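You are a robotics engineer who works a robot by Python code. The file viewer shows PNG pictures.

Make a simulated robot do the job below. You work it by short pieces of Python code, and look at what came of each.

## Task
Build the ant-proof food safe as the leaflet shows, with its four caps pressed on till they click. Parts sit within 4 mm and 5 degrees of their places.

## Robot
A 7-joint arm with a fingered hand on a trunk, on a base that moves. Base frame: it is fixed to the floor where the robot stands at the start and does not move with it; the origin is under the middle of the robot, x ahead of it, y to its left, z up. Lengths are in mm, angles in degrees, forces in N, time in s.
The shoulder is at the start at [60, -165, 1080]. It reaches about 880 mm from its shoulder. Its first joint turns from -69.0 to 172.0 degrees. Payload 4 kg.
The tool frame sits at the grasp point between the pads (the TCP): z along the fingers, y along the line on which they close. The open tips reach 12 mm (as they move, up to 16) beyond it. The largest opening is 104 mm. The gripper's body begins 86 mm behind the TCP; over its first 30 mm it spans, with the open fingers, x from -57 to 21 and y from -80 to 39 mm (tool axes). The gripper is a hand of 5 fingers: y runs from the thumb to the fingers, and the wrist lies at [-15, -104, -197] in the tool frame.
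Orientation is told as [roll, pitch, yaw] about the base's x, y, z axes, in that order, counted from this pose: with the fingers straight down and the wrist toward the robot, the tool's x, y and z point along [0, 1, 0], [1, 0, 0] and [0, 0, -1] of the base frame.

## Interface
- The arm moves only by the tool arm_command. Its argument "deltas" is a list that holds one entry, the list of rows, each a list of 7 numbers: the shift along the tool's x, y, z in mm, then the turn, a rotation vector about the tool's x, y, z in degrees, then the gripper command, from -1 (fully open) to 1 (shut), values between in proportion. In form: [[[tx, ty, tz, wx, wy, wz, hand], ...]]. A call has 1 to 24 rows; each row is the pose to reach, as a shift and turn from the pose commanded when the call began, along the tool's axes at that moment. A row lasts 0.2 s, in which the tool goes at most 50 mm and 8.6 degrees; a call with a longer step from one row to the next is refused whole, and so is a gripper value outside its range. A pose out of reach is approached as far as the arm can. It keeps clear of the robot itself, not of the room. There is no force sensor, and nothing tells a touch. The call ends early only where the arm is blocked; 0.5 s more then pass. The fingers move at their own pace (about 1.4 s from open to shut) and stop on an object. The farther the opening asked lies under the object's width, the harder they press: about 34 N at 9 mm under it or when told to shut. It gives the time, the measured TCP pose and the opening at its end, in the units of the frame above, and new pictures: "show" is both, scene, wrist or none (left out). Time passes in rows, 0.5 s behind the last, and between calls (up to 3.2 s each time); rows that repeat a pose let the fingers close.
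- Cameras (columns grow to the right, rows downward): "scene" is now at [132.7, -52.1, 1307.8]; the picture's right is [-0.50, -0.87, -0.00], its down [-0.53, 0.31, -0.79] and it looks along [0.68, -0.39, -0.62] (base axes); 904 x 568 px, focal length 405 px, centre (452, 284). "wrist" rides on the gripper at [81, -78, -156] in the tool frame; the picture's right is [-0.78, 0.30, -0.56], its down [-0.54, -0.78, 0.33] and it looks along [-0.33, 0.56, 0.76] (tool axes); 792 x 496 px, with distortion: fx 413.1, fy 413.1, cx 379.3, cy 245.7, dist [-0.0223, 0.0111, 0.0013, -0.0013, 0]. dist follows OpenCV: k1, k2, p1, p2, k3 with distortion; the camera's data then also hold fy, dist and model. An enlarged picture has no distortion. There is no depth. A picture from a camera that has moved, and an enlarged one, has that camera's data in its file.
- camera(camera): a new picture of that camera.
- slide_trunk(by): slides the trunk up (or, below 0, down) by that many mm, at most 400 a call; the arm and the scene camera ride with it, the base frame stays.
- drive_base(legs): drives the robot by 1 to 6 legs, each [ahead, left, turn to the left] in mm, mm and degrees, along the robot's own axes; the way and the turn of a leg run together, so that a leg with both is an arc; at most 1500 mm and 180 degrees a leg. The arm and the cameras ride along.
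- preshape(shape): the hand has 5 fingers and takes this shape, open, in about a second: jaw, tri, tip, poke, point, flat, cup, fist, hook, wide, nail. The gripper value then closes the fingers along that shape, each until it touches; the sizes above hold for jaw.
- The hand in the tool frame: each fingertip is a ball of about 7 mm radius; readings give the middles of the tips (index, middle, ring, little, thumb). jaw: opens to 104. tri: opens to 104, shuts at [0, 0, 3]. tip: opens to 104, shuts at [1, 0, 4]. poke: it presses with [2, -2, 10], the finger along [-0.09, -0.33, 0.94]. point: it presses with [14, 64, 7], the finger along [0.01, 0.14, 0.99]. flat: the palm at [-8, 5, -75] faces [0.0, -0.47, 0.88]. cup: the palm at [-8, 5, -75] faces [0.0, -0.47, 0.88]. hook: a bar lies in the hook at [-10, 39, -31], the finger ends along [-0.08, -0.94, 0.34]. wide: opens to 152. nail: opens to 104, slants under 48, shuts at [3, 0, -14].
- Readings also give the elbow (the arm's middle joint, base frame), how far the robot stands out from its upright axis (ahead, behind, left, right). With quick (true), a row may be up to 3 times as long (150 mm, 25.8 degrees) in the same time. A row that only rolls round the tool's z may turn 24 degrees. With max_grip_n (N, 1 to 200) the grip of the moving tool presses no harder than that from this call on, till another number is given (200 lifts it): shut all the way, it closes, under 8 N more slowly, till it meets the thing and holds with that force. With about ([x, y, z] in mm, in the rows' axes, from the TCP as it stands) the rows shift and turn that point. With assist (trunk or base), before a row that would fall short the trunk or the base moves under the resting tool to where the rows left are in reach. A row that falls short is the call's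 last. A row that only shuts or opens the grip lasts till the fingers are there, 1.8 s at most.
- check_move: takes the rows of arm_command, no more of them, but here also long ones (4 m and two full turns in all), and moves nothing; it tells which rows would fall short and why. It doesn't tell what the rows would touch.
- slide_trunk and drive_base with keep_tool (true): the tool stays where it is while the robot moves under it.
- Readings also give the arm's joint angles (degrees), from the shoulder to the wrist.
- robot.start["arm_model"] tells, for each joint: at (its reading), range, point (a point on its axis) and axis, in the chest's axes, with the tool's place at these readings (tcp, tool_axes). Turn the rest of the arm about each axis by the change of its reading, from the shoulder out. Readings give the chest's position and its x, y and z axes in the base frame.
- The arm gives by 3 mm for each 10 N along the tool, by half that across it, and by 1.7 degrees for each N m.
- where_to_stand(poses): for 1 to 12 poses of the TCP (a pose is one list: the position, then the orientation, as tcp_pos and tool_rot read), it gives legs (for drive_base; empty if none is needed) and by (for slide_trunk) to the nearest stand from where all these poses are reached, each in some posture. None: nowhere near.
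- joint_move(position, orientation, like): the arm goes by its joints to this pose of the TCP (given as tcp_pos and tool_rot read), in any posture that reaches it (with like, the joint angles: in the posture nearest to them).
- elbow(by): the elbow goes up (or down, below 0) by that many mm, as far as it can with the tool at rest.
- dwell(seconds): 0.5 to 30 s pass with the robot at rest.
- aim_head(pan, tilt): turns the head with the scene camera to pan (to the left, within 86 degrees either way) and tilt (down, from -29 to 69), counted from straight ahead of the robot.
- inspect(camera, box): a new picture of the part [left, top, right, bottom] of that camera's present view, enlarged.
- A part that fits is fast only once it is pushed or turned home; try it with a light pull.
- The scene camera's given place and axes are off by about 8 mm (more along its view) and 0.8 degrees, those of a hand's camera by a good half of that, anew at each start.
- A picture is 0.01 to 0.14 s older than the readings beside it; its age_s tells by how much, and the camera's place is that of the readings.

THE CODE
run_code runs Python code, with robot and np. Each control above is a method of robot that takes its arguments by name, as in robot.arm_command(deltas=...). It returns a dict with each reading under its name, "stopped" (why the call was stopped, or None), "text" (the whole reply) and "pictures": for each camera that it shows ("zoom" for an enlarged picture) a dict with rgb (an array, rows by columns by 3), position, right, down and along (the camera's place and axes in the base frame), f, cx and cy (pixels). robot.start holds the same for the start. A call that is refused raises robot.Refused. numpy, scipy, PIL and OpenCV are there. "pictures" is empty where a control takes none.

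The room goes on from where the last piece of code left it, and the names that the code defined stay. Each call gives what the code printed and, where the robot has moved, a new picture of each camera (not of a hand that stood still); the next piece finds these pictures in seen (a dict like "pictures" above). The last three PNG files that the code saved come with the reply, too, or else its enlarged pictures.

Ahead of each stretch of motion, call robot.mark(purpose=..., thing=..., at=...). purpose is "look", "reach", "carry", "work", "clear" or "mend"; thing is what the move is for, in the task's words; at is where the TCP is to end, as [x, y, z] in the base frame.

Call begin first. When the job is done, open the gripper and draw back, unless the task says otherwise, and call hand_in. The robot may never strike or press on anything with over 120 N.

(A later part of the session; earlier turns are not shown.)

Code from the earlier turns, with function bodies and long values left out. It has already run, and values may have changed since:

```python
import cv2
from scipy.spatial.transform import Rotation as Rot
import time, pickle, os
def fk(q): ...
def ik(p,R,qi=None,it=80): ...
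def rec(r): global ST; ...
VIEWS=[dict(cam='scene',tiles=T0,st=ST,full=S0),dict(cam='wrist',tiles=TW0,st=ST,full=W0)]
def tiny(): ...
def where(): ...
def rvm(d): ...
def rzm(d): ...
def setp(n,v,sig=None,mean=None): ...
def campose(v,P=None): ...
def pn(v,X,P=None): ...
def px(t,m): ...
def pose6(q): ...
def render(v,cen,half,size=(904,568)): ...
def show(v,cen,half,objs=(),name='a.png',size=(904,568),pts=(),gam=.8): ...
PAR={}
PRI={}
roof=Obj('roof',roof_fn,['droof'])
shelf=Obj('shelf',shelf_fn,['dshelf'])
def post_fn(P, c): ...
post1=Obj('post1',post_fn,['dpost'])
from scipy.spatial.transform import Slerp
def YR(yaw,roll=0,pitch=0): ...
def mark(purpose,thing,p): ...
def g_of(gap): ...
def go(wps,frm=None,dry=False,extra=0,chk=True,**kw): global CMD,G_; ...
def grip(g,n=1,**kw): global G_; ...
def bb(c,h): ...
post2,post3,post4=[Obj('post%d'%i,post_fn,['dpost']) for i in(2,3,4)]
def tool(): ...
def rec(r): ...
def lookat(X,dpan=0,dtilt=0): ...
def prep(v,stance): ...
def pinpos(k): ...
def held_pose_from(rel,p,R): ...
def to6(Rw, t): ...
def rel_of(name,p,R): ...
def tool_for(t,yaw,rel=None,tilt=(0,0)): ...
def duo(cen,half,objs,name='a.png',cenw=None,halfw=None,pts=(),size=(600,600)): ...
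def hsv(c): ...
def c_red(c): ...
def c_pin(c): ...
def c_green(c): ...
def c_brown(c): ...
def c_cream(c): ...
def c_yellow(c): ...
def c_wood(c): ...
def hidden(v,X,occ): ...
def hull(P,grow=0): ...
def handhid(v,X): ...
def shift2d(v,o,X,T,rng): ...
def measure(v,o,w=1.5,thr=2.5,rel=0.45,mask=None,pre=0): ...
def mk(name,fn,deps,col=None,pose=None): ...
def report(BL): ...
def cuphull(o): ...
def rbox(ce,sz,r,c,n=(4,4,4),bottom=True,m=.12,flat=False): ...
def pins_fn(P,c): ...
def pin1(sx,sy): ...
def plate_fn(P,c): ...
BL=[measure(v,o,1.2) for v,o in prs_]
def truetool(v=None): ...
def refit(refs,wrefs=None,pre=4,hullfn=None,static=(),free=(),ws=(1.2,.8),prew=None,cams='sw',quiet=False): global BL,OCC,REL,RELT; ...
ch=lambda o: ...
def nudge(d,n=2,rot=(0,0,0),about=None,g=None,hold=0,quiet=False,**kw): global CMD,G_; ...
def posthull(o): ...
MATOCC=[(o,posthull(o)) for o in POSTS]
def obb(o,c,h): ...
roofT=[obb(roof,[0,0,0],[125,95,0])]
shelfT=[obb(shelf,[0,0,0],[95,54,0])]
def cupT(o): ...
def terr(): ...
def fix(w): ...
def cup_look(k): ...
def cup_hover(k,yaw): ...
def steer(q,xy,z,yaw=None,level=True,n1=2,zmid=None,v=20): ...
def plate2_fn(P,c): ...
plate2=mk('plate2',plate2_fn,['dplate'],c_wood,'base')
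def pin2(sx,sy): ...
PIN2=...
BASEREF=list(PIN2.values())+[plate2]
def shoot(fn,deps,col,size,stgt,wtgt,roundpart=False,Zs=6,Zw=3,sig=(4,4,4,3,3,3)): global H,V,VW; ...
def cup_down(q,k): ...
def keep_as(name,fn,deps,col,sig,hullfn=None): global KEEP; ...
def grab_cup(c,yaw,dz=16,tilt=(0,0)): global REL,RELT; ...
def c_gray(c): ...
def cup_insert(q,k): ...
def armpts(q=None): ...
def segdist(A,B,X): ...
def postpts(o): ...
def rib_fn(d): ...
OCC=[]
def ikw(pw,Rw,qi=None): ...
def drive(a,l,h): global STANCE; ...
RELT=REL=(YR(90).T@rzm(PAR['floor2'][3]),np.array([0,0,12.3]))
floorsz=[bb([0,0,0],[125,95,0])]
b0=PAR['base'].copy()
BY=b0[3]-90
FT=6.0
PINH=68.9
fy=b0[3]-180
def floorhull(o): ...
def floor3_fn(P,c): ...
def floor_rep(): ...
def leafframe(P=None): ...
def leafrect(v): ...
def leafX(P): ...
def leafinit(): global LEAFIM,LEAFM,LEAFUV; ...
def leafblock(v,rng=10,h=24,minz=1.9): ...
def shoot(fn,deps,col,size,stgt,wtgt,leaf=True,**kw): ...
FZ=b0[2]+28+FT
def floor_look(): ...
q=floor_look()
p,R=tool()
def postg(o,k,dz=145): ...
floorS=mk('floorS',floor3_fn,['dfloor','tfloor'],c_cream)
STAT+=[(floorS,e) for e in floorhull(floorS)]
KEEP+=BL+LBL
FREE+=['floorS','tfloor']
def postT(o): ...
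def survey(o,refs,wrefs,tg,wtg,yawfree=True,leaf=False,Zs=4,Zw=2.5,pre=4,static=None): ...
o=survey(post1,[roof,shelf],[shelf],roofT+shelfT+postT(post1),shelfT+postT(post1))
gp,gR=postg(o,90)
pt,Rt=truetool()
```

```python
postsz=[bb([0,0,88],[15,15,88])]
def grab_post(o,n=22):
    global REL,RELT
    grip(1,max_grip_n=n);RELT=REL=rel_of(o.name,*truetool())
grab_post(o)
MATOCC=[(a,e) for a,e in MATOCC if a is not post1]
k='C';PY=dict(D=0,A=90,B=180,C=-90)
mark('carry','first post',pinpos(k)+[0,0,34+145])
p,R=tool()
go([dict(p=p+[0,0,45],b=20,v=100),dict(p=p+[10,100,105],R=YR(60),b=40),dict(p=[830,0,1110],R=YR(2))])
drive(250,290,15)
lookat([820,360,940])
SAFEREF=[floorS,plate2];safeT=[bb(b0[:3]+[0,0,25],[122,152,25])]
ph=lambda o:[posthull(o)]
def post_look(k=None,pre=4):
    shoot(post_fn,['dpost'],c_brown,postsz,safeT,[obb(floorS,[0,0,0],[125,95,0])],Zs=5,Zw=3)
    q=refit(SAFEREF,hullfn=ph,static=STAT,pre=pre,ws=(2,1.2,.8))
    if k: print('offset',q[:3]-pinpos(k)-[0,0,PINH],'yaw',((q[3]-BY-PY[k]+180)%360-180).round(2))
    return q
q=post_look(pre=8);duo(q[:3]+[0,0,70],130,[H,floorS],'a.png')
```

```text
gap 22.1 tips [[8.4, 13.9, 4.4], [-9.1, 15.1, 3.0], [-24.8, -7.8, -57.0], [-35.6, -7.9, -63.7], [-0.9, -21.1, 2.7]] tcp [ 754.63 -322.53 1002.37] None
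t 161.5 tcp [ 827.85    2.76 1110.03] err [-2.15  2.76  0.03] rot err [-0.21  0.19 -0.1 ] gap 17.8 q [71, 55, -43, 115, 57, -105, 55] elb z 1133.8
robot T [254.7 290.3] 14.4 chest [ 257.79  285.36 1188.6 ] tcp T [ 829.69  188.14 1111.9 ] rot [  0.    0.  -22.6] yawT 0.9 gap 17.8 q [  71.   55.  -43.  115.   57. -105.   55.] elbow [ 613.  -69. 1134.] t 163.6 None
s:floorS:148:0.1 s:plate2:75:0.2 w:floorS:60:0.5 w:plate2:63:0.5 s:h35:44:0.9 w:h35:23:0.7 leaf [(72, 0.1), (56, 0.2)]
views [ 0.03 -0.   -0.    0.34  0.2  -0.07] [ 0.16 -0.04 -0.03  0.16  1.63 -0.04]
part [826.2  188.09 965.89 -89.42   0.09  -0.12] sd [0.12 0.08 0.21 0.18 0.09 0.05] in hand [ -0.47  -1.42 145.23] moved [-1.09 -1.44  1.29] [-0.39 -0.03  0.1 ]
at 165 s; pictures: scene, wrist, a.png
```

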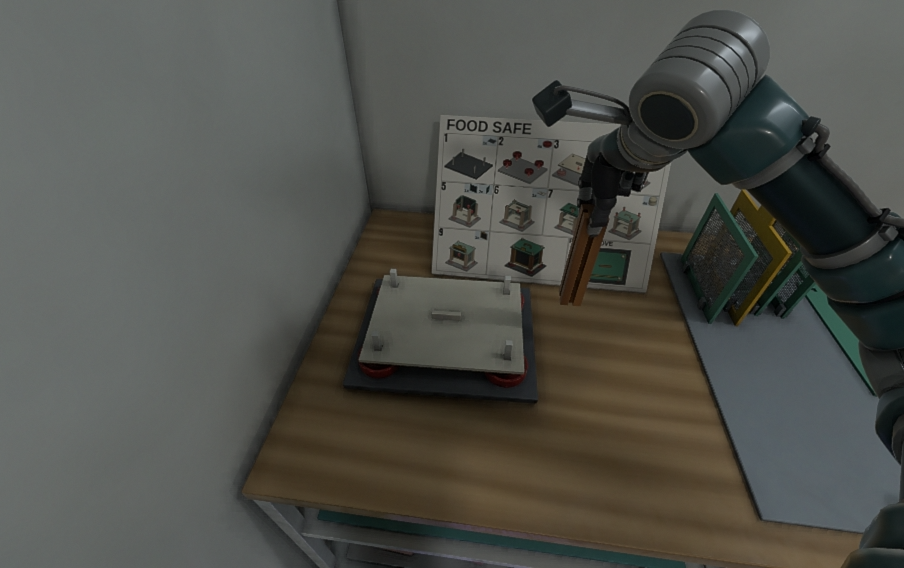

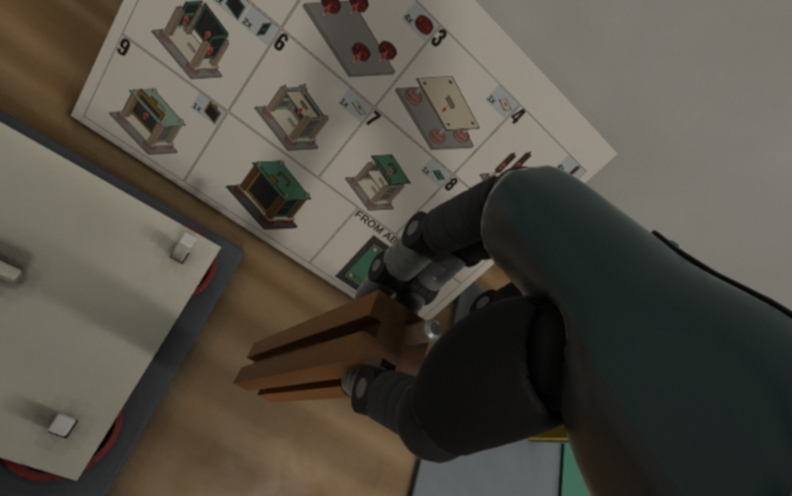

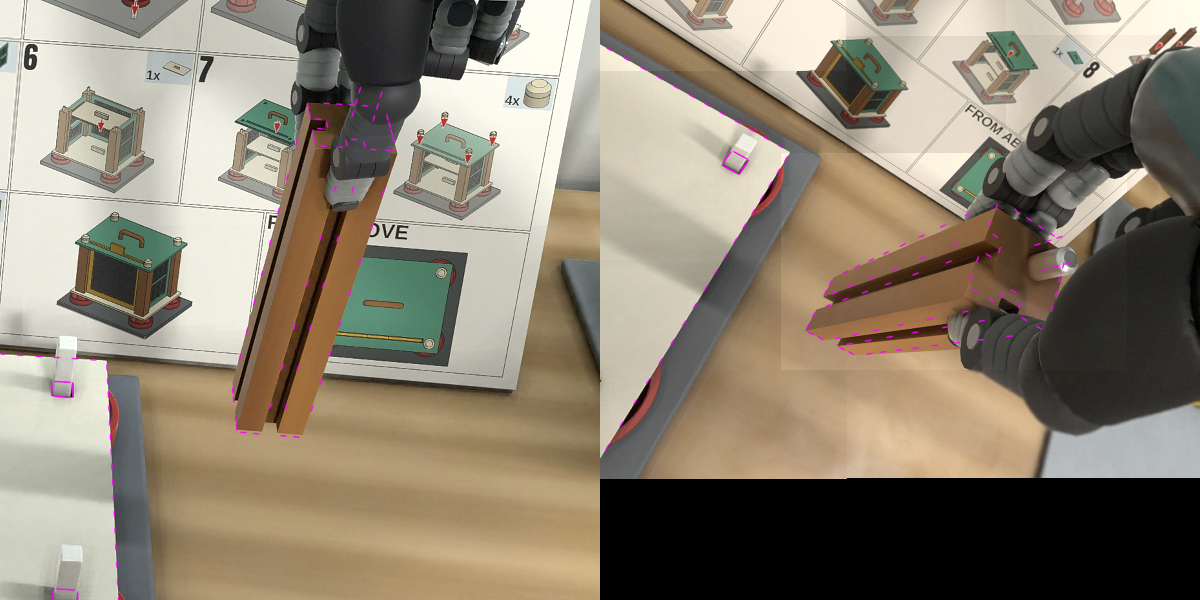

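```python
lib=r'''
def search6(o,views,pivot,sig=(2.5,2.5,2.5,2,2,2),N=1500,iters=9,seed=0,roundpart=False):
    rng=np.random.default_rng(seed);D=[]
    for v in views:
        X,T,vis=o.get(PAR,campose(v)[1]);u=px(v['full'],pn(v,X));H_,W_=v['full']['rgb'].shape[:2]
        vis=vis&(u[:,0]>2)&(u[:,0]<W_-2)&(u[:,1]>2)&(u[:,1]<H_-2)&~handhid(v,X)
        if OCC: vis&=~hidden(v,X,[e for oo,e in OCC if oo is not o])
        if vis.sum()<8: continue
        X=X[vis];T=T[vis];R,p,k=campose(v);m=pn(v,X);mc=(m.max(0)+m.min(0))/2;Dm=np.median((X-p)@R[:,2]);cen=p+R@np.r_[mc/k,1]*Dm
        half=abs(m-mc).max()*Dm+25;ppm=float(np.clip(450/half,1.5,4));n=int(2*half*ppm);t=render(v,cen,half,(n,n))
        I=cv2.GaussianBlur(np.log(t['rgb'].astype(np.float32)+12),(0,0),1.2);gx=cv2.Sobel(I,cv2.CV_32F,1,0)/8;gy=cv2.Sobel(I,cv2.CV_32F,0,1)/8
        cm=cv2.dilate(o.col(t['rgb']).astype(np.uint8),np.ones((5,5),np.uint8)) if getattr(o,'col',None) else 1
        tn=px(t,pn(v,X+T*.1))-px(t,m);ab=np.round(np.degrees(np.arctan2(tn[:,1],tn[:,0]))%180/15).astype(int)%12;S=[]
        for a in np.radians(np.arange(12)*15):
            gn=np.linalg.norm(-gx*np.sin(a)+gy*np.cos(a),axis=-1);gt=np.linalg.norm(gx*np.cos(a)+gy*np.sin(a),axis=-1)
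            S.append((np.tanh(np.maximum(gn-gt,0)/.035)*cm).astype(np.float32))
        D.append(dict(v=v,X=X,t=t,ab=ab,S=S,ppm=ppm,n=n))
    def score(Q,maps):
        Rm=Rot.from_rotvec(np.radians(Q[:,3:])).as_matrix();s=0
        for d,M in zip(D,maps):
            Y=np.einsum('nij,kj->nki',Rm,d['X']-pivot)+pivot+Q[:,None,:3]
            U=np.clip(np.round(px(d['t'],pn(d['v'],Y.reshape(-1,3)))).astype(int),0,d['n']-1).reshape(len(Q),-1,2)
            s=s+M[d['ab'][None],U[...,1],U[...,0]].mean(1)
        return s/len(D)
    sig=np.array(sig,float);best=None;levels=[2.,1.,.5,.25]
    ML=[[np.array([cv2.GaussianBlur(s,(0,0),max(b*d['ppm'],.6)) for s in d['S']]) for d in D] for b in levels]
    for start in range(4):
        mu=np.zeros(6) if start==0 else rng.normal(size=6)*sig*.7;C=np.diag(sig**2)
        for it in range(iters+3):
            Q=rng.multivariate_normal(mu,C,N);s=score(Q,ML[min(3,it*4//iters)])-.002*((Q/sig)**2).sum(1);E=Q[np.argsort(-s)[:N//14]]
            mu=E.mean(0);C=.75*np.cov(E.T)+.25*C+np.diag((sig*.01)**2)
        s=score(mu[None],ML[3])[0]
        if best is None or s>best[0]: best=(s,mu)
    s,mu=best;Q=rvm(mu[3:]);R,t=o.RT();q=to6(Q@R,Q@(t-pivot)+pivot+mu[:3]);q[3]=PAR[o.pose][3]+(q[3]-PAR[o.pose][3]+180)%360-180
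    if roundpart: q=to6(Q@R,q[:3]);Rq=pose6(q)[0];y=PAR[o.pose][3];l=rzm(y).T@rzm(q[3])@np.r_[q[4:6],0];q[3]=y;q[4:6]=l[:2]
    PAR[o.pose]=q;PRI[o.pose]=(q.copy(),PRI[o.pose][1]);print('search',mu,round(s,2));return s
def refit6(refs,wrefs,hullfn,static,sig=(2.5,2.5,2.5,2,2,2),leaf=True,ws=(1.5,1,.8),roundpart=False,free=()):
    """views against the standing things first, then the held part by search, then all together"""
    global H,OCC
    h=H;H=None;refit(refs,wrefs,static=list(static)+[(h,e) for e in hullfn(h)],pre=3,quiet=True,leaf=leaf);H=h
    pt,Rt=truetool();q=held_pose_from(RELT,pt,Rt);q[3]=PAR[H.name][3]+(q[3]-PAR[H.name][3]+180)%360-180;PAR[H.name]=q;OCC=list(static)
    search6(H,[V,VW],pt,sig,roundpart=roundpart)
    return refit(refs,wrefs,hullfn=hullfn,static=static,pre=0,ws=ws,leaf=leaf,free=free)
'''
open('lib14.py','w').write(lib);exec(lib)
t0=time.time();q=refit6(SAFEREF,None,ph,STAT);print(time.time()-t0)
duo(q[:3]+[0,0,70],130,[H,floorS],'a.png')
```

```text
views [ 0.04  0.   -0.    0.23  0.27 -0.01] [ 0.1  -0.1  -0.05  0.62  1.26 -0.02]
search [-3.92  0.81  1.65 -0.15 -1.51 -0.62] 0.73
s:floorS:148:0.1 s:plate2:75:0.2 w:floorS:60:0.5 w:plate2:63:0.5 s:h35:44:0.1 w:h35:65:0.2 leaf [(72, 0.1), (56, 0.2)]
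views [ 0.03  0.   -0.    0.27  0.24 -0.03] [ 0.13 -0.07 -0.04  0.37  1.48 -0.03]
part [825.95 188.52 968.1  -89.53   1.56  -0.33] sd [0.09 0.07 0.13 0.11 0.05 0.03] in hand [ -0.02  -1.67 143.12] moved [ 0.46 -0.25 -2.11] [-1.5  -0.22  0.11]
18.55708384513855
at 165 s; pictures: a.png
```

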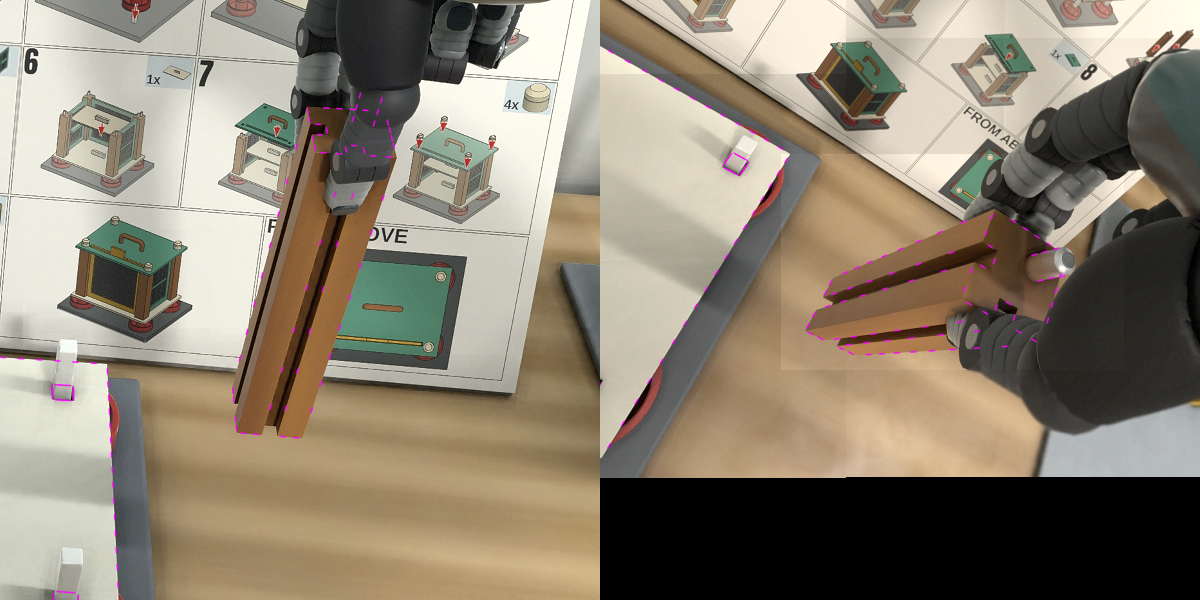

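```python
KEEP+=BL+LBL;FREE.append(H.name)
def post_look(k=None,sig=(1,1,1,.7,.7,.7)):
    shoot(post_fn,['dpost'],c_brown,postsz,safeT,[obb(floorS,[0,0,0],[125,95,0])],Zs=5,Zw=3)
    q=refit6(SAFEREF,None,ph,STAT,sig)
    if k: print('offset',q[:3]-pinpos(k)-[0,0,PINH],'yaw',((q[3]-BY-PY[k]+180)%360-180).round(2))
    return q
def post_hover(k,pre=()):
    tg=pinpos(k)+[0,0,PINH+10];py=BY+PY[k]
    go(list(pre)+[dict(tool_for(tg+[0,0,24],py),b=14),dict(tool_for(tg,py),v=40)])
    return post_look(k)
q=post_hover(k);duo(q[:3]+[0,0,30],90,[H,PIN2[k]],'a.png')
```

```text
t 166.9 tcp [ 900.34  279.88 1088.64] err [-0.66 -0.77 -0.89] rot err [0.23 0.04 0.1 ] gap 17.8 q [75, 38, -50, 96, 48, -101, 51] elb z 1127.4
views [ 0.03  0.01 -0.    0.13  0.34  0.06] [-0.01 -0.02 -0.01  0.51 -0.44 -0.68]
search [ 0.08 -0.09 -0.42 -0.3  -0.26 -0.82] 0.72
s:floorS:145:0.1 s:plate2:75:0.2 w:floorS:24:0.6 w:plate2:42:0.3 s:h36:48:0.2 w:h36:63:0.4 leaf [(65, 0.1), (38, 0.1)]
views [ 0.03  0.   -0.    0.17  0.33  0.03] [ 0.04  0.03 -0.01  0.16 -0.11 -0.72]
part [894.47 280.57 946.32 -87.89  -0.04   0.12] sd [0.08 0.06 0.13 0.12 0.06 0.03] in hand [ -0.1   -1.61 143.19] moved [-0.08  0.06  0.07] [ 0.   -0.02  0.07]
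offset [-0.09  0.41 10.08] yaw -0.07
at 167 s; pictures: scene, wrist, a.png
```

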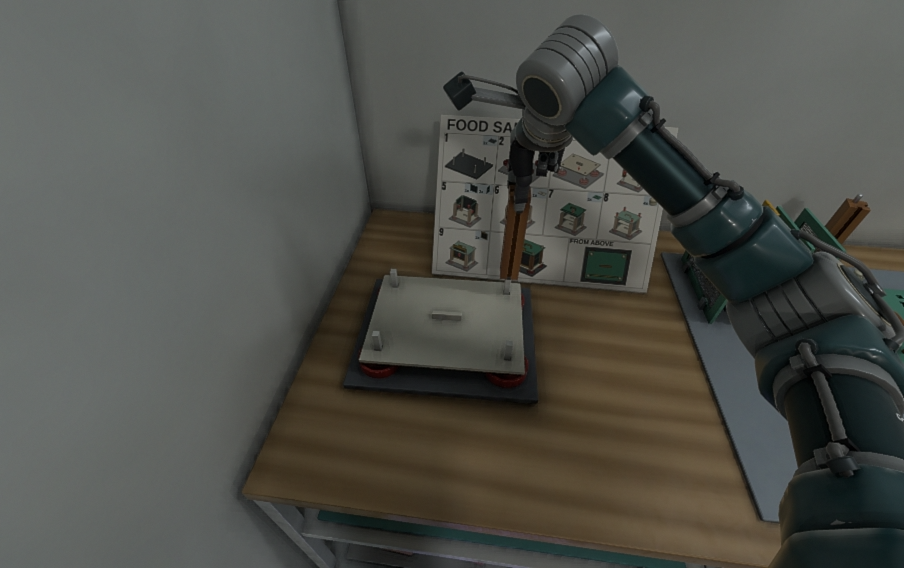

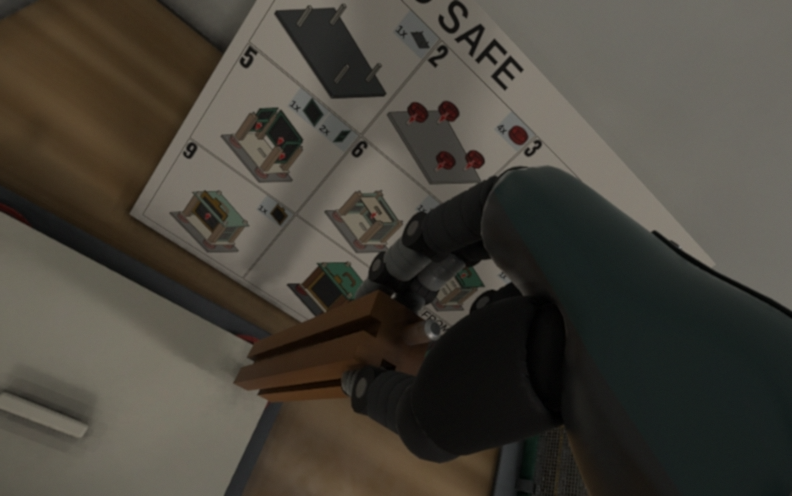

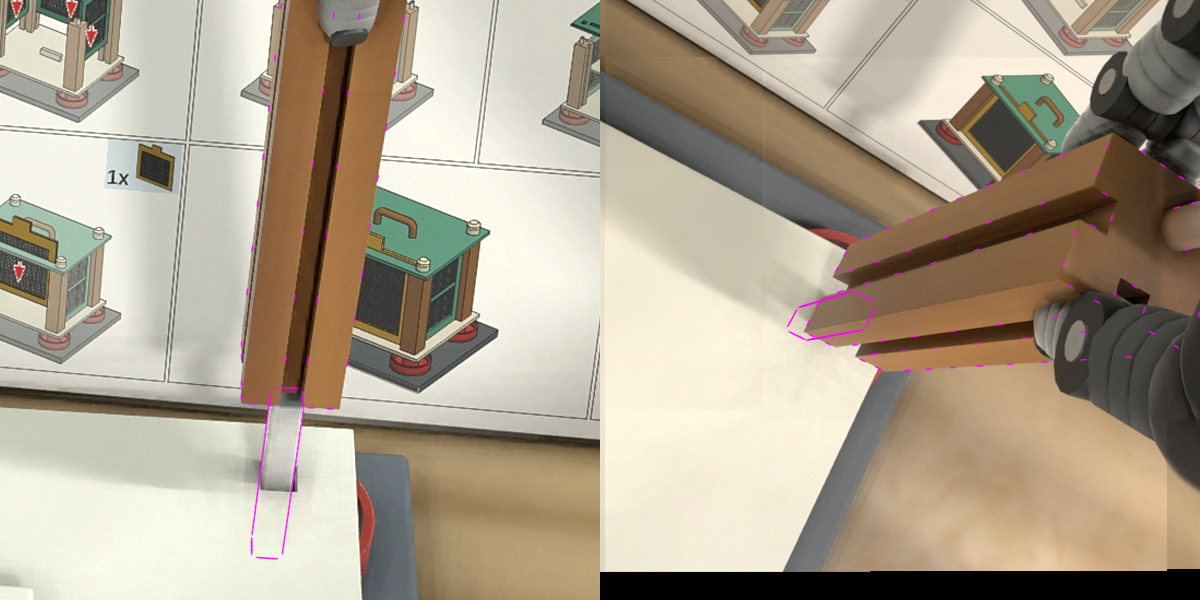

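```python
FZ=PAR['floorS'][2]
def post_insert(q,k,down=True):
    r0=RELT[1].copy();pp=pinpos(k);py=BY+PY[k]
    steer(q,pp,pp[2]+PINH-3.5,py)
    q=post_look(k)
    if q[2]-pp[2]-PINH<-2.3 and abs(RELT[1]-r0)[2]<.8 and down: q=post_down(q,k)
    else: print('NOT IN')
    return q
def post_down(q,k):
    pp=pinpos(k);py=BY+PY[k]
    go([dict(tool_for([pp[0],pp[1],q[2]-5],py),v=15),dict(tool_for([pp[0],pp[1],FZ-.3],py),v=35)])
    q=post_look(k);print('above floor',q[2]-FZ);return q
KEEP+=BL+LBL;FREE.append(H.name)
q=post_insert(q,k);duo(q[:3]+[0,0,50],110,[H,floorS],'a.png')
```

```text
t 168.2 tcp [ 900.29  281.16 1075.53] err [-0.03  1.38  0.46] rot err [-0.31 -0.04 -0.11] gap 17.8 q [74, 38, -50, 96, 47, -100, 51] elb z 1121.9
views [ 0.04  0.   -0.01  0.19  0.31 -0.05] [ 0.01 -0.08 -0.05  1.67 -0.63 -1.06]
search [ 0.07 -0.19 -0.45 -0.07 -0.15 -0.87] 0.72
s:floorS:138:0.1 s:plate2:75:0.2 w:floorS:24:0.6 w:plate2:42:0.3 s:h37:48:0.2 w:h37:63:0.4 leaf [(64, 0.1), (40, 0.1)]
views [ 0.03  0.   -0.01  0.22  0.21 -0.08] [ 0.06 -0.01 -0.04  1.3  -0.28 -1.09]
part [894.89 280.46 934.07 -87.85  -0.01  -0.22] sd [0.08 0.07 0.12 0.12 0.06 0.04] in hand [  0.05  -1.62 143.23] moved [ 0.15 -0.01  0.03] [ 0.01  0.07 -0.03]
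offset [ 0.33  0.3  -2.17] yaw -0.03
NOT IN
at 168 s; pictures: scene, wrist, a.png
```

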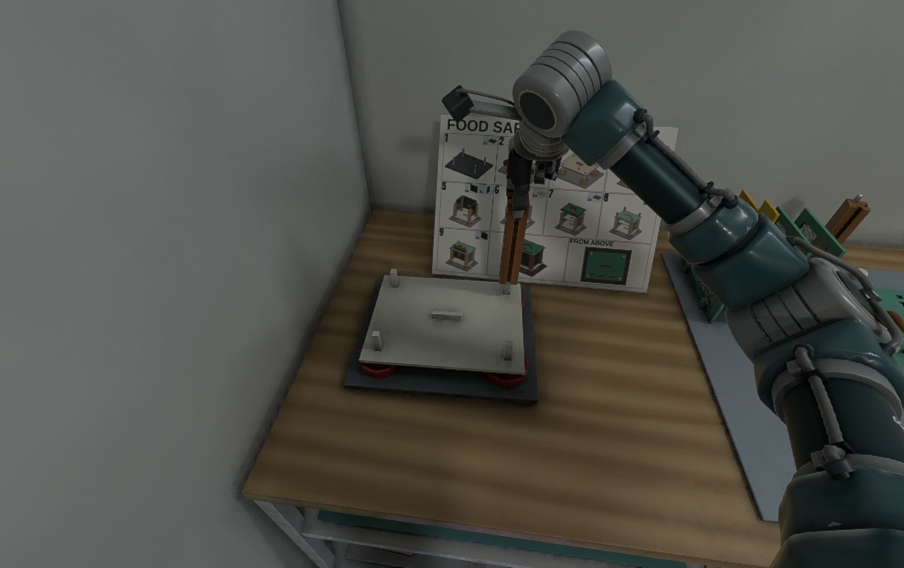

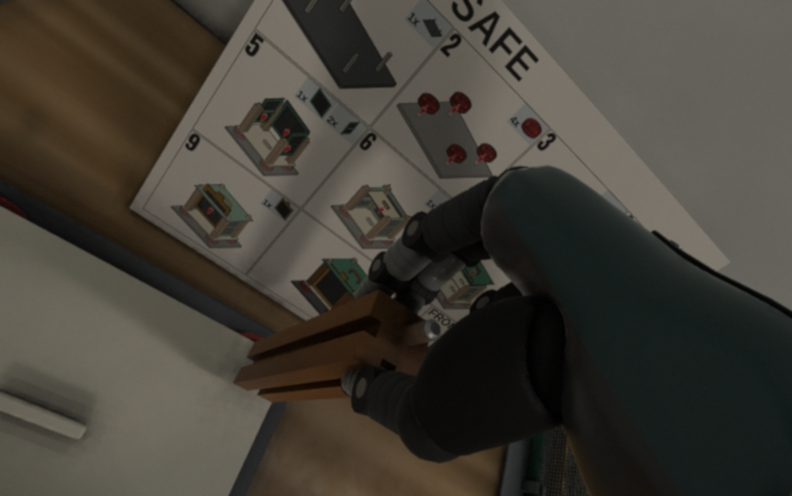

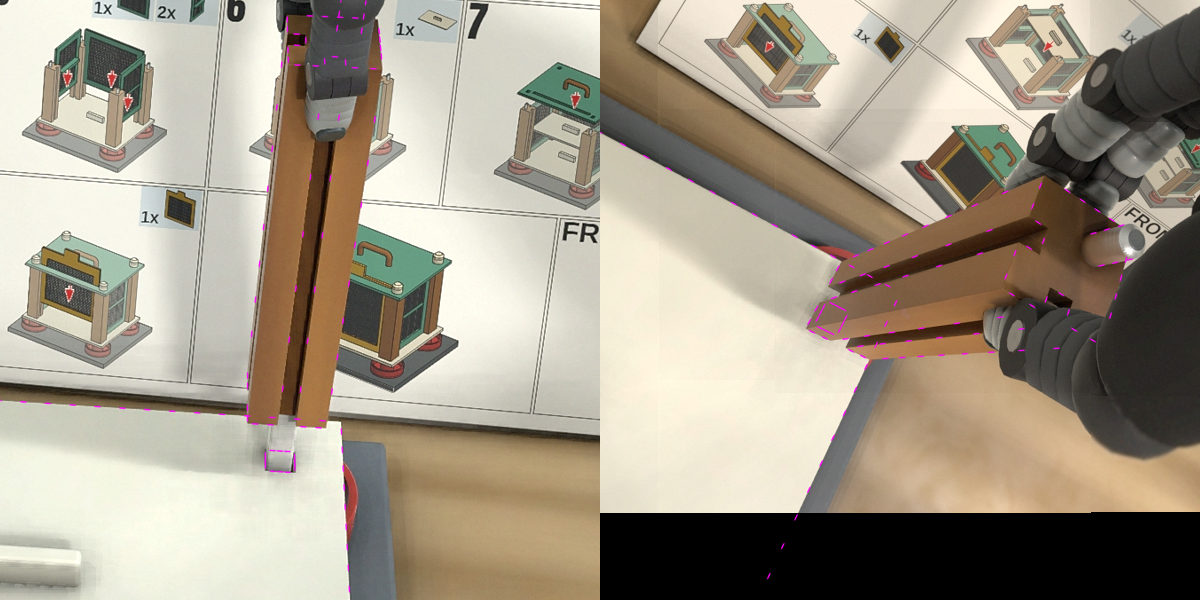

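```python
q=post_down(q,k);duo(q[:3]+[0,0,70],110,[H,floorS],'a.png')
```

```text
t 169.8 tcp [ 899.08  279.12 1044.07] err [-0.89 -1.21  2.04] rot err [ 0.31 -0.12 -0.03] gap 17.6 q [70, 40, -52, 98, 46, -96, 53] elb z 1106.2
views [ 0.02  0.01 -0.    0.2   0.2   0.12] [-0.08  0.06 -0.13 -0.23 -0.91 -0.23]
search [ 0.14 -0.29 -0.12 -0.2  -0.31 -1.29] 0.71
s:floorS:128:0.1 s:plate2:75:0.2 w:floorS:24:0.7 w:plate2:40:0.4 s:h38:48:0.5 w:h38:61:0.5 leaf [(46, 0.1), (36, 0.1)]
views [ 0.02  0.   -0.    0.29  0.14  0.08] [-0.05  0.11 -0.13 -0.51 -0.74 -0.22]
part [894.48 279.84 901.42 -88.41   0.25   0.05] sd [0.08 0.08 0.13 0.13 0.06 0.04] in hand [ -0.25  -1.04 143.06] moved [-0.3   0.58 -0.16] [-0.18 -0.06  0.54]
offset [ -0.08  -0.32 -34.81] yaw -0.6
above floor 0.5498635493969459
at 170 s; pictures: scene, wrist, a.png
```

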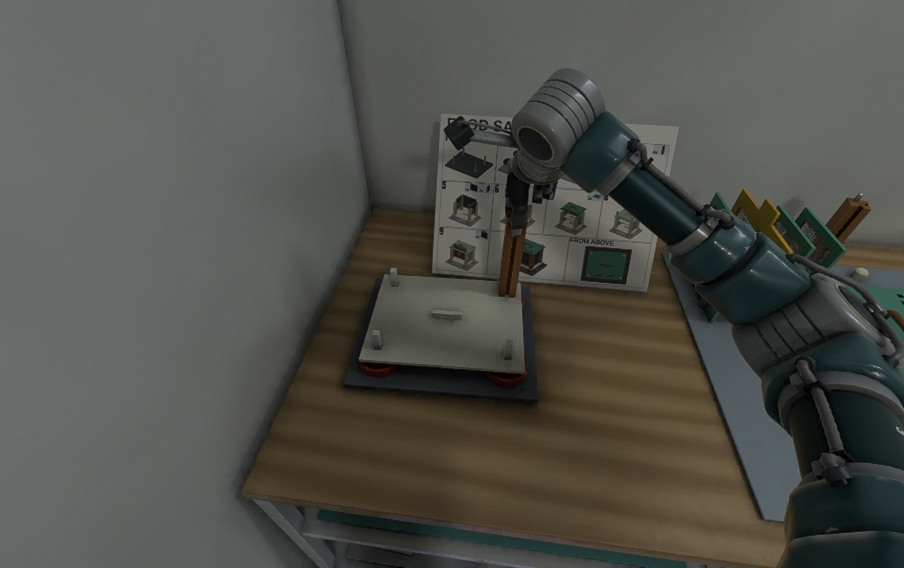

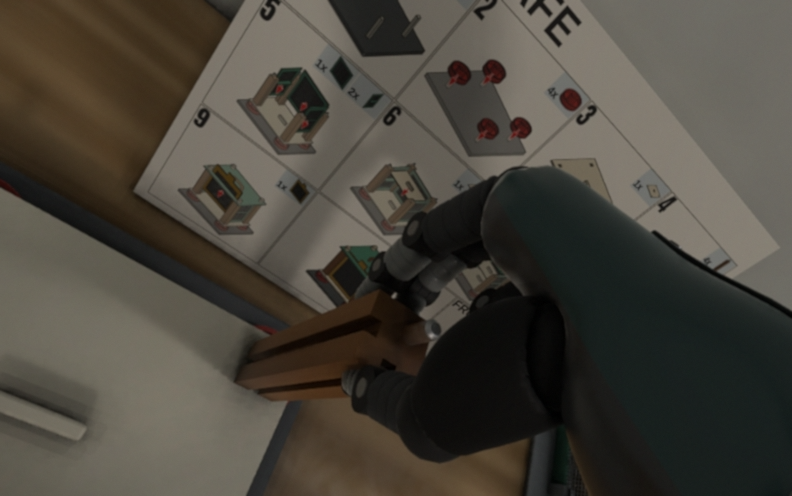

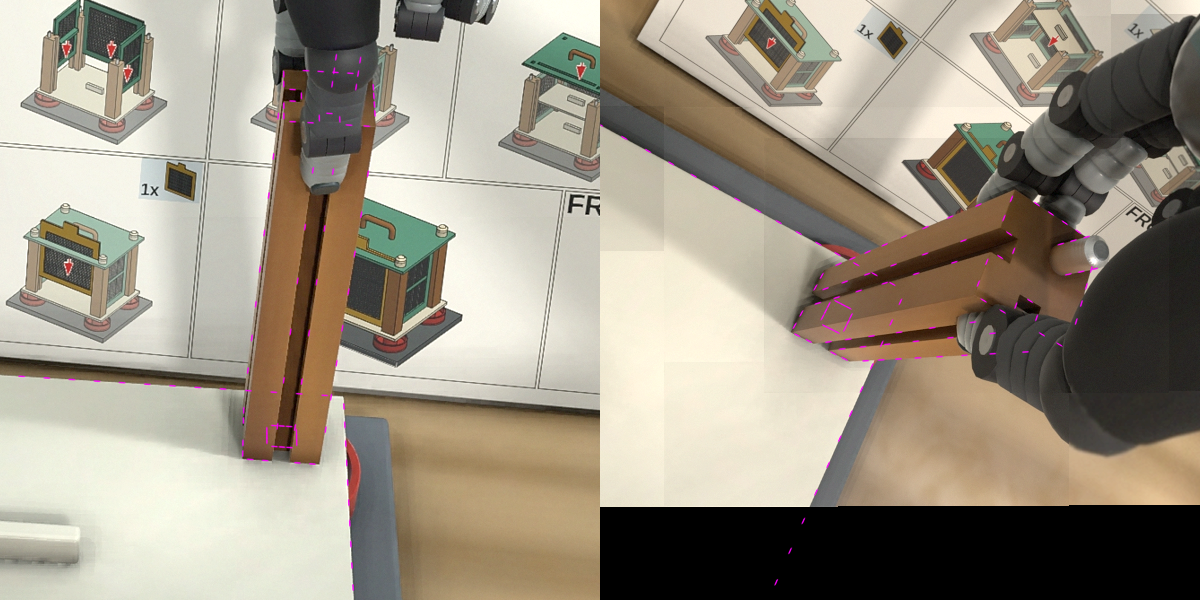

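```python
pC=keep_as('postC',post_fn,['dpost'],c_brown,[1e3,1e3,1e3,1e3,3,3],ph);KEEP+=LBL
def sim(poses,stance,q=None,n=8):
    """follow tool poses (world) from a stand (a,l,h,z); prints joints and margins"""
    q=np.array(ST['joint angles'] if q is None else q,float);Rc=rzm(stance[2]);c=np.array([stance[0]+5,stance[1]-4,stance[3]]);prev=None
    for p,R in poses:
        seq=[(np.array(p,float),R)] if prev is None else [(prev[0]+(np.array(p)-prev[0])*s,Slerp([0,1],Rot.from_matrix([prev[1],R]))(s).as_matrix()) for s in np.linspace(0,1,n+1)[1:]]
        mm=99;ee=0
        for pp,RR in seq:
            q,e,m=ik(Rc.T@(pp-c),Rc.T@RR,q,30);mm=min(mm,m);ee=max(ee,e)
        prev=(np.array(p,float),R);P=fk(q)[2]@Rc.T+c
        print(np.round(p),'q',q.round().astype(int).tolist(),'margin %.0f err %.1f'%(mm,ee),'elbow',P[3].round(0))
    return q
gp,gR=postg(post4,-90);p,R=tool()
for h,l in ((15,-160),(0,-130),(15,-220)):
    d=np.array([0,290-l,0]);print(h,l)
    sim([(p-d,R),(gp+[0,0,100],gR),(gp,gR),(gp+[-60,60,110],gR),(np.array([700,150,1120])-d,YR(92))],(250,l,h,1188))
tiny()
```

```text
15 -160
[ 899. -171. 1044.] q [76, 44, -61, 98, 52, -91, 57] margin 24 err 0.0 elbow [ 654. -456. 1136.]
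[ 902. -621. 1103.] q [99, 75, -82, 74, 52, -96, 69] margin 19 err 0.0 elbow [ 539. -590. 1209.]
[ 902. -621. 1003.] q [83, 78, -79, 78, 52, -85, 78] margin 21 err 0.0 elbow [ 527. -597. 1182.]
[ 842. -561. 1113.] q [99, 81, -79, 95, 54, -107, 80] margin 8 err 0.0 elbow [ 509. -607. 1204.]
[ 700 -300 1120] q [86, 82, -63, 113, 124, -84, -41] margin 16 err 0.0 elbow [ 505. -609. 1195.]
0 -130
[ 899. -141. 1044.] q [80, 23, -66, 87, 50, -88, 53] margin 27 err 0.0 elbow [ 630. -413. 1141.]
[ 902. -621. 1103.] q [100, 53, -87, 61, 56, -89, 67] margin 26 err 0.0 elbow [ 529. -556. 1230.]
[ 902. -621. 1003.] q [87, 56, -82, 65, 51, -82, 73] margin 27 err 0.0 elbow [ 523. -564. 1181.]
[ 842. -561. 1113.] q [106, 61, -91, 85, 59, -98, 80] margin 17 err 0.0 elbow [ 489. -584. 1238.]
[ 700 -270 1120] q [89, 59, -66, 106, 121, -84, -41] margin 23 err 0.0 elbow [ 504. -578. 1195.]
15 -220
[ 899. -231. 1044.] q [76, 44, -61, 98, 52, -91, 57] margin 24 err 0.0 elbow [ 654. -516. 1136.]
[ 902. -621. 1103.] q [103, 73, -88, 81, 54, -100, 78] margin 15 err 0.0 elbow [ 551. -641. 1217.]
[ 902. -621. 1003.] q [87, 75, -84, 84, 52, -90, 86] margin 16 err 0.0 elbow [ 542. -648. 1186.]
[ 842. -561. 1113.] q [108, 76, -90, 99, 59, -110, 90] margin 5 err 0.0 elbow [ 531. -654. 1220.]
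[ 700 -360 1120] q [90, 82, -66, 113, 125, -84, -41] margin 13 err 0.0 elbow [ 504. -670. 1197.]
at 170 s; pictures: t.png
```

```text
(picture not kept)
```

```python
mark('clear','first post',p+[0,0,100])
grip(g_of(52))
r=rec(robot.slide_trunk(by=100));where()
mark('reach','second post',gp)
go([dict(p=[915,-60,1130],R=YR(-52))])
drive(250,-130,5)
lookat([900,-520,940])
o=survey(post4,[roof,shelf,post2],[roof,post3],roofT+shelfT+postT(post4)+postT(post2),roofT+postT(post4)+postT(post3))
gp,gR=postg(o,-90)
duo(gp-[0,0,50],130,[o,post3],'a.png')
```

```text
gap 52.0 tips [[9.1, 33.0, 3.8], [-8.1, 32.4, 4.0], [-24.8, -5.7, -56.6], [-37.0, -8.2, -63.0], [-0.3, -35.0, 2.7]] tcp [ 899.56  279.98 1042.57] None
robot T [254.6 290.7] 14.4 chest [ 257.98  286.43 1290.  ] tcp T [ 901.04  279.36 1141.2 ] rot [  0.5   1.8 -21. ] yawT 2.5 gap 51.4 q [ 70.  40. -52.  98.  46. -96.  53.] elbow [ 658.    8. 1208.] t 173.4 None
t 176.1 tcp [ 916.42  -57.26 1129.07] err [ 1.42  2.74 -0.93] rot err [-0.04 -0.01 -0.03] gap 51.4 q [61, 66, -43, 89, 40, -101, 72] elb z 1226.0
robot T [ 248.9 -133.8] 4.6 chest [ 252.22 -134.92 1290.2 ] tcp T [ 839.56 -586.14 1130.9 ] rot [  0.   -0.4 -85.4] yawT -61.9 gap 51.4 q [  61.   66.  -43.   89.   40. -101.   72.] elbow [ 482. -583. 1226.] t 179.6 None
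s:roof:98:0.4 s:shelf:40:0.1 s:post2:59:0.2 s:post4_88:58:0.1 w:roof:10:0.2 w:post3:58:0.3 w:post4_88:43:0.2 leaf []
views [-0.06 -0.04 -0.01 -0.02 -0.41  0.09] [-0.01  0.05 -0.04 -0.37  0.85  0.31]
moved [ 0.01 -0.02  0.01 -0.21  0.    0.  ] tool error (array([-0.64,  0.31, -0.63]), array([-0.03,  0.05,  0.01]))
at 181 s; pictures: scene, wrist, a.png
```

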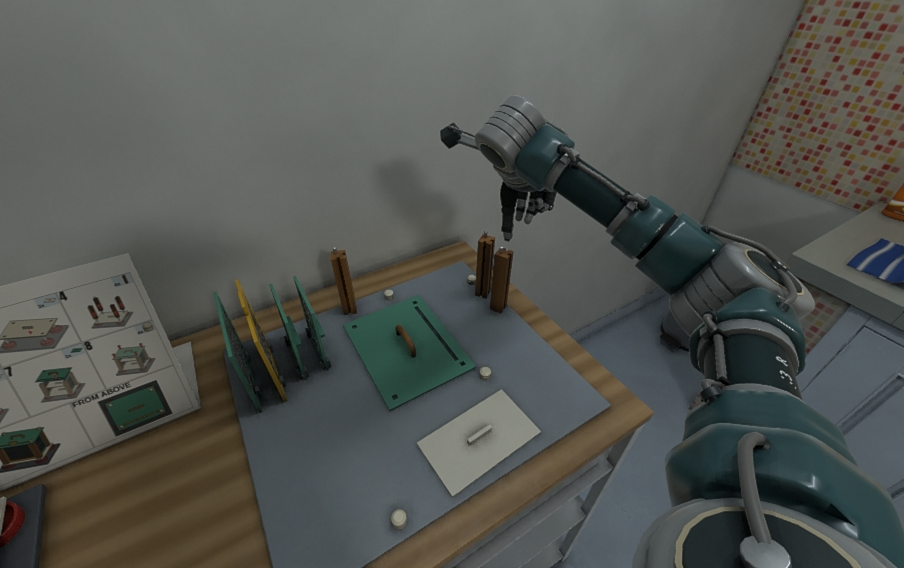

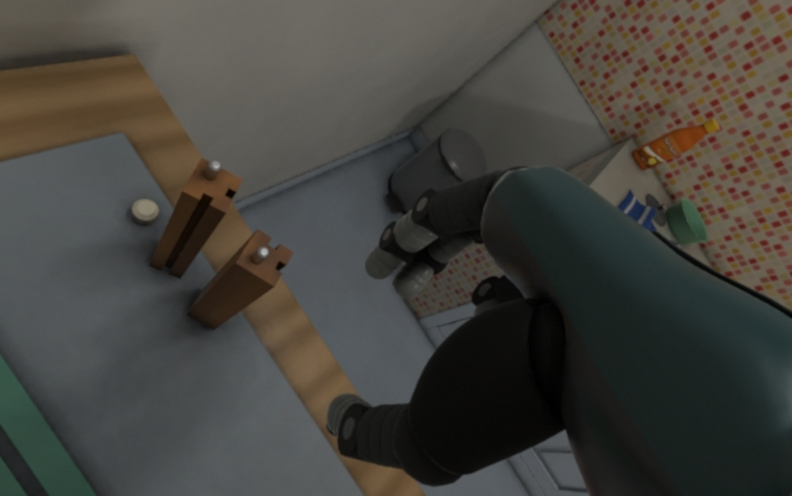

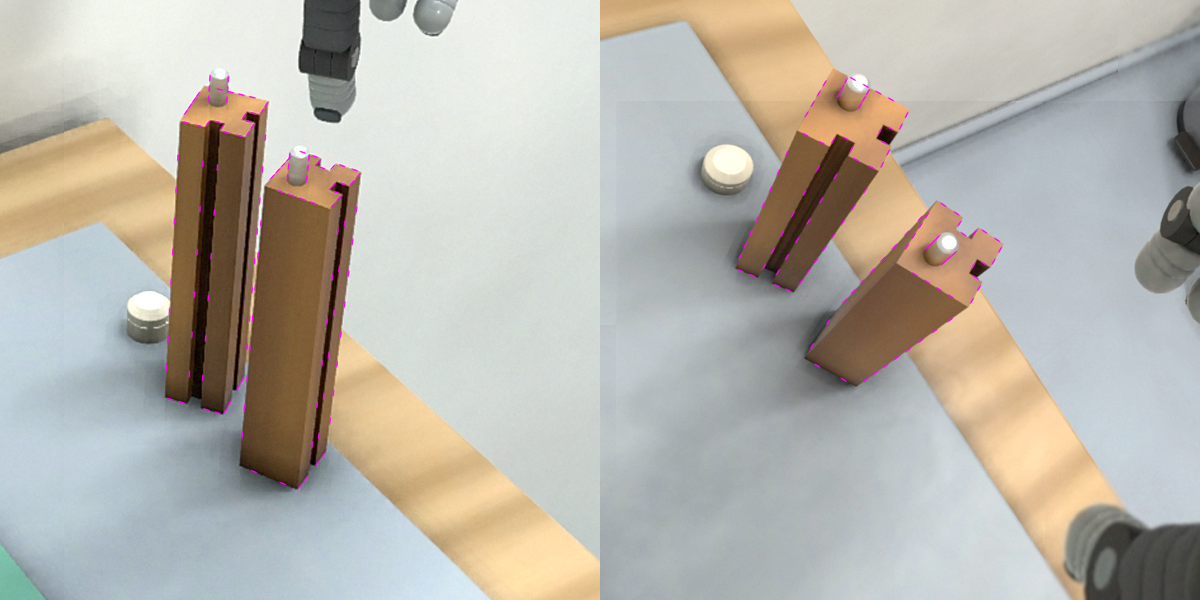

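```python
def post_reach(o,gp,gR,refs,wrefs,tg,wtg,pre=()):
    go(list(pre)+[dict(fix(dict(p=gp+[0,0,70],R=gR)),b=25),dict(fix(dict(p=gp,R=gR)),v=80)])
    shoot(None,None,None,None,tg+postT(o),wtg+postT(o),leaf=False,Zs=4,Zw=2.5)
    refit(refs+[o],wrefs+[o],leaf=False,static=[(a,e) for a,e in MATOCC if a.name!=o.name[:5]]);pt,Rt=truetool();e=Rt.T@(gp-pt)
    print('post in hand',e,np.degrees(Rot.from_matrix(Rt.T@gR).as_rotvec()),report(BL)[-1]);return np.linalg.norm(e[:2])<3 and report(BL)[-1][2]>25 and report(BL)[-1][3]<1
ok=post_reach(o,gp,gR,[roof,shelf],[post3],shelfT,postT(post3))
duo(gp-[0,0,30],90,[o],'a.png')
if ok: grab_post(o)
```

```text
t 183.3 tcp [ 901.99 -619.95 1004.03] err [-1.16  1.33 -0.02] rot err [-0.18 -0.01  0.28] gap 51.4 q [55, 55, -46, 66, 32, -82, 70] elb z 1183.2
s:roof:98:0.6 s:shelf:40:0.1 s:post4_88:42:0.2 w:post3:54:0.3 w:post4_88:43:0.2 leaf []
views [-0.07 -0.02  0.01  0.29 -0.59  0.11] [ 0.06 -0.06  0.01  0.56  0.36  0.91]
post in hand [0.69 0.62 0.05] [ 0.18 -0.06  0.32] ('w', 'post4_88', 43, 0.17)
gap 22.9 tips [[9.7, 17.5, 4.0], [-8.4, 17.0, 4.3], [-24.8, -6.6, -60.2], [-36.3, -8.2, -66.0], [0.4, -22.5, 3.7]] tcp [ 902.08 -619.9  1004.12] None
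at 185 s; pictures: scene, wrist, a.png
```

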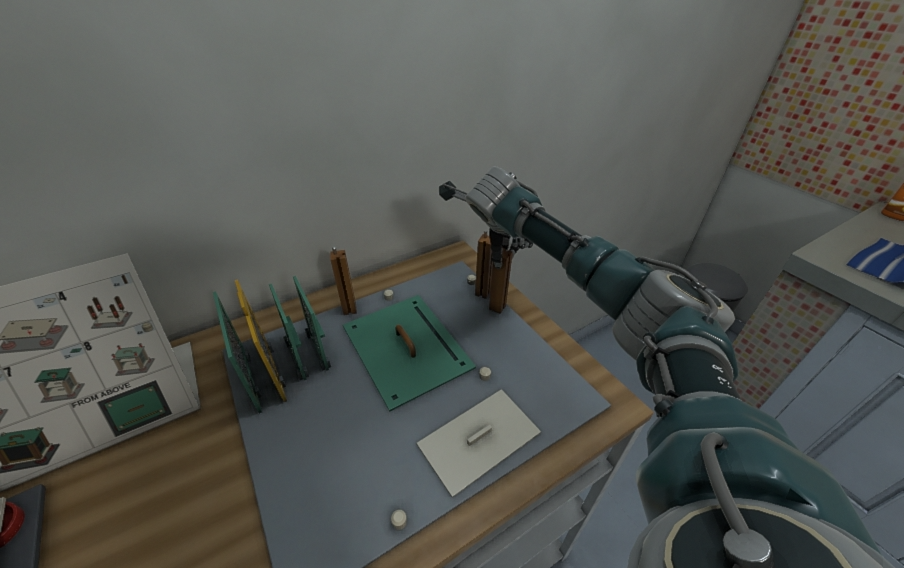

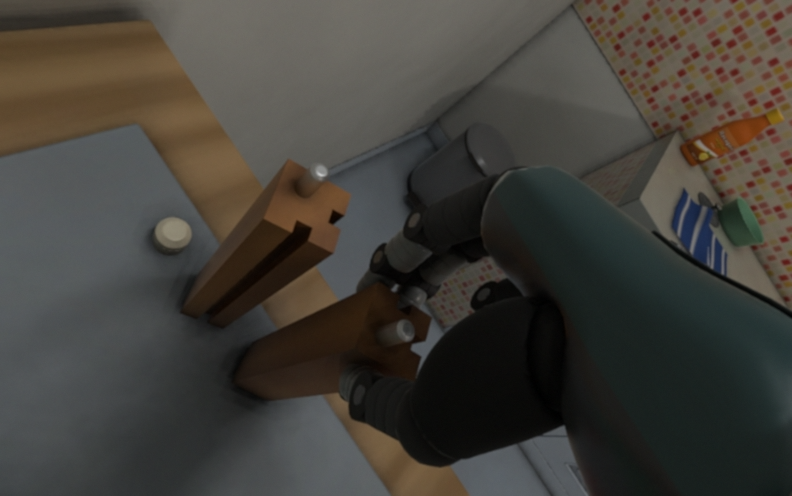

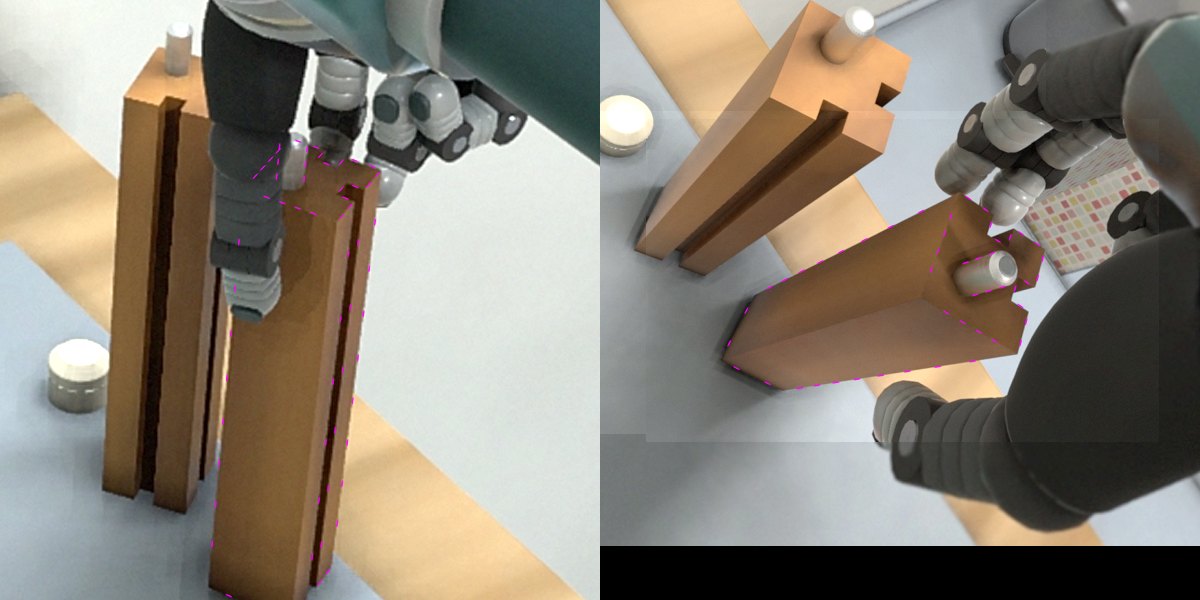

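```python
MATOCC=[(a,e) for a,e in MATOCC if a is not post4]
k='B';mark('carry','second post',pinpos(k)+[0,0,34+145])
p,R=tool()
go([dict(p=p+[-8,0,50],b=25,v=100),dict(p=p+[-70,50,110],R=YR(-45),b=40),dict(p=[725,-290,1120],R=YR(82))])
drive(250,290,15)
lookat([820,360,960])
q=post_look(k,(2.5,2.5,2.5,2,2,2));duo(q[:3]+[0,0,70],130,[H,floorS,pC],'a.png')
```

```text
t 191.0 tcp [ 726.94 -289.28 1119.92] err [ 1.94  0.72 -0.08] rot err [-0.08 -0.07 -0.27] gap 22.5 q [55, 63, -40, 109, 104, -82, -37] elb z 1201.9
robot T [252.6 293.3] 14.8 chest [ 257.24  290.9  1287.4 ] tcp T [ 752.07  224.72 1120.1 ] rot [ 0.   0.1 68.5] yawT 92.0 gap 22.5 q [ 55.  63. -40. 109. 103. -82. -37.] elbow [ 566. -100. 1205.] t 194.1 None
views [ 0.02  0.   -0.    0.2   0.12  0.05] [ 0.09  0.03  0.01  1.2  -0.17  0.74]
search [-0.02 -2.8  -0.25  0.58  0.1   0.87] 0.85
s:floorS:131:0.2 s:plate2:75:0.2 w:floorS:87:0.6 w:plate2:7:0.2 s:h39:45:0.2 w:h39:43:0.2 leaf [(56, 0.1), (4, 0.3)]
views [ 0.02  0.01 -0.    0.15  0.12  0.06] [ 0.11  0.1  -0.    0.61 -0.03  0.78]
part [ 751.5   223.79  975.41 -177.4    -0.47    0.  ] sd [0.15 0.09 0.21 0.16 0.03 0.05] in hand [  0.8   -0.98 144.98] moved [ 0.27 -1.14 -0.07] [-0.61  0.13 -0.94]
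offset [ -3.16 -51.03  39.17] yaw 0.42
at 195 s; pictures: scene, wrist, a.png
```

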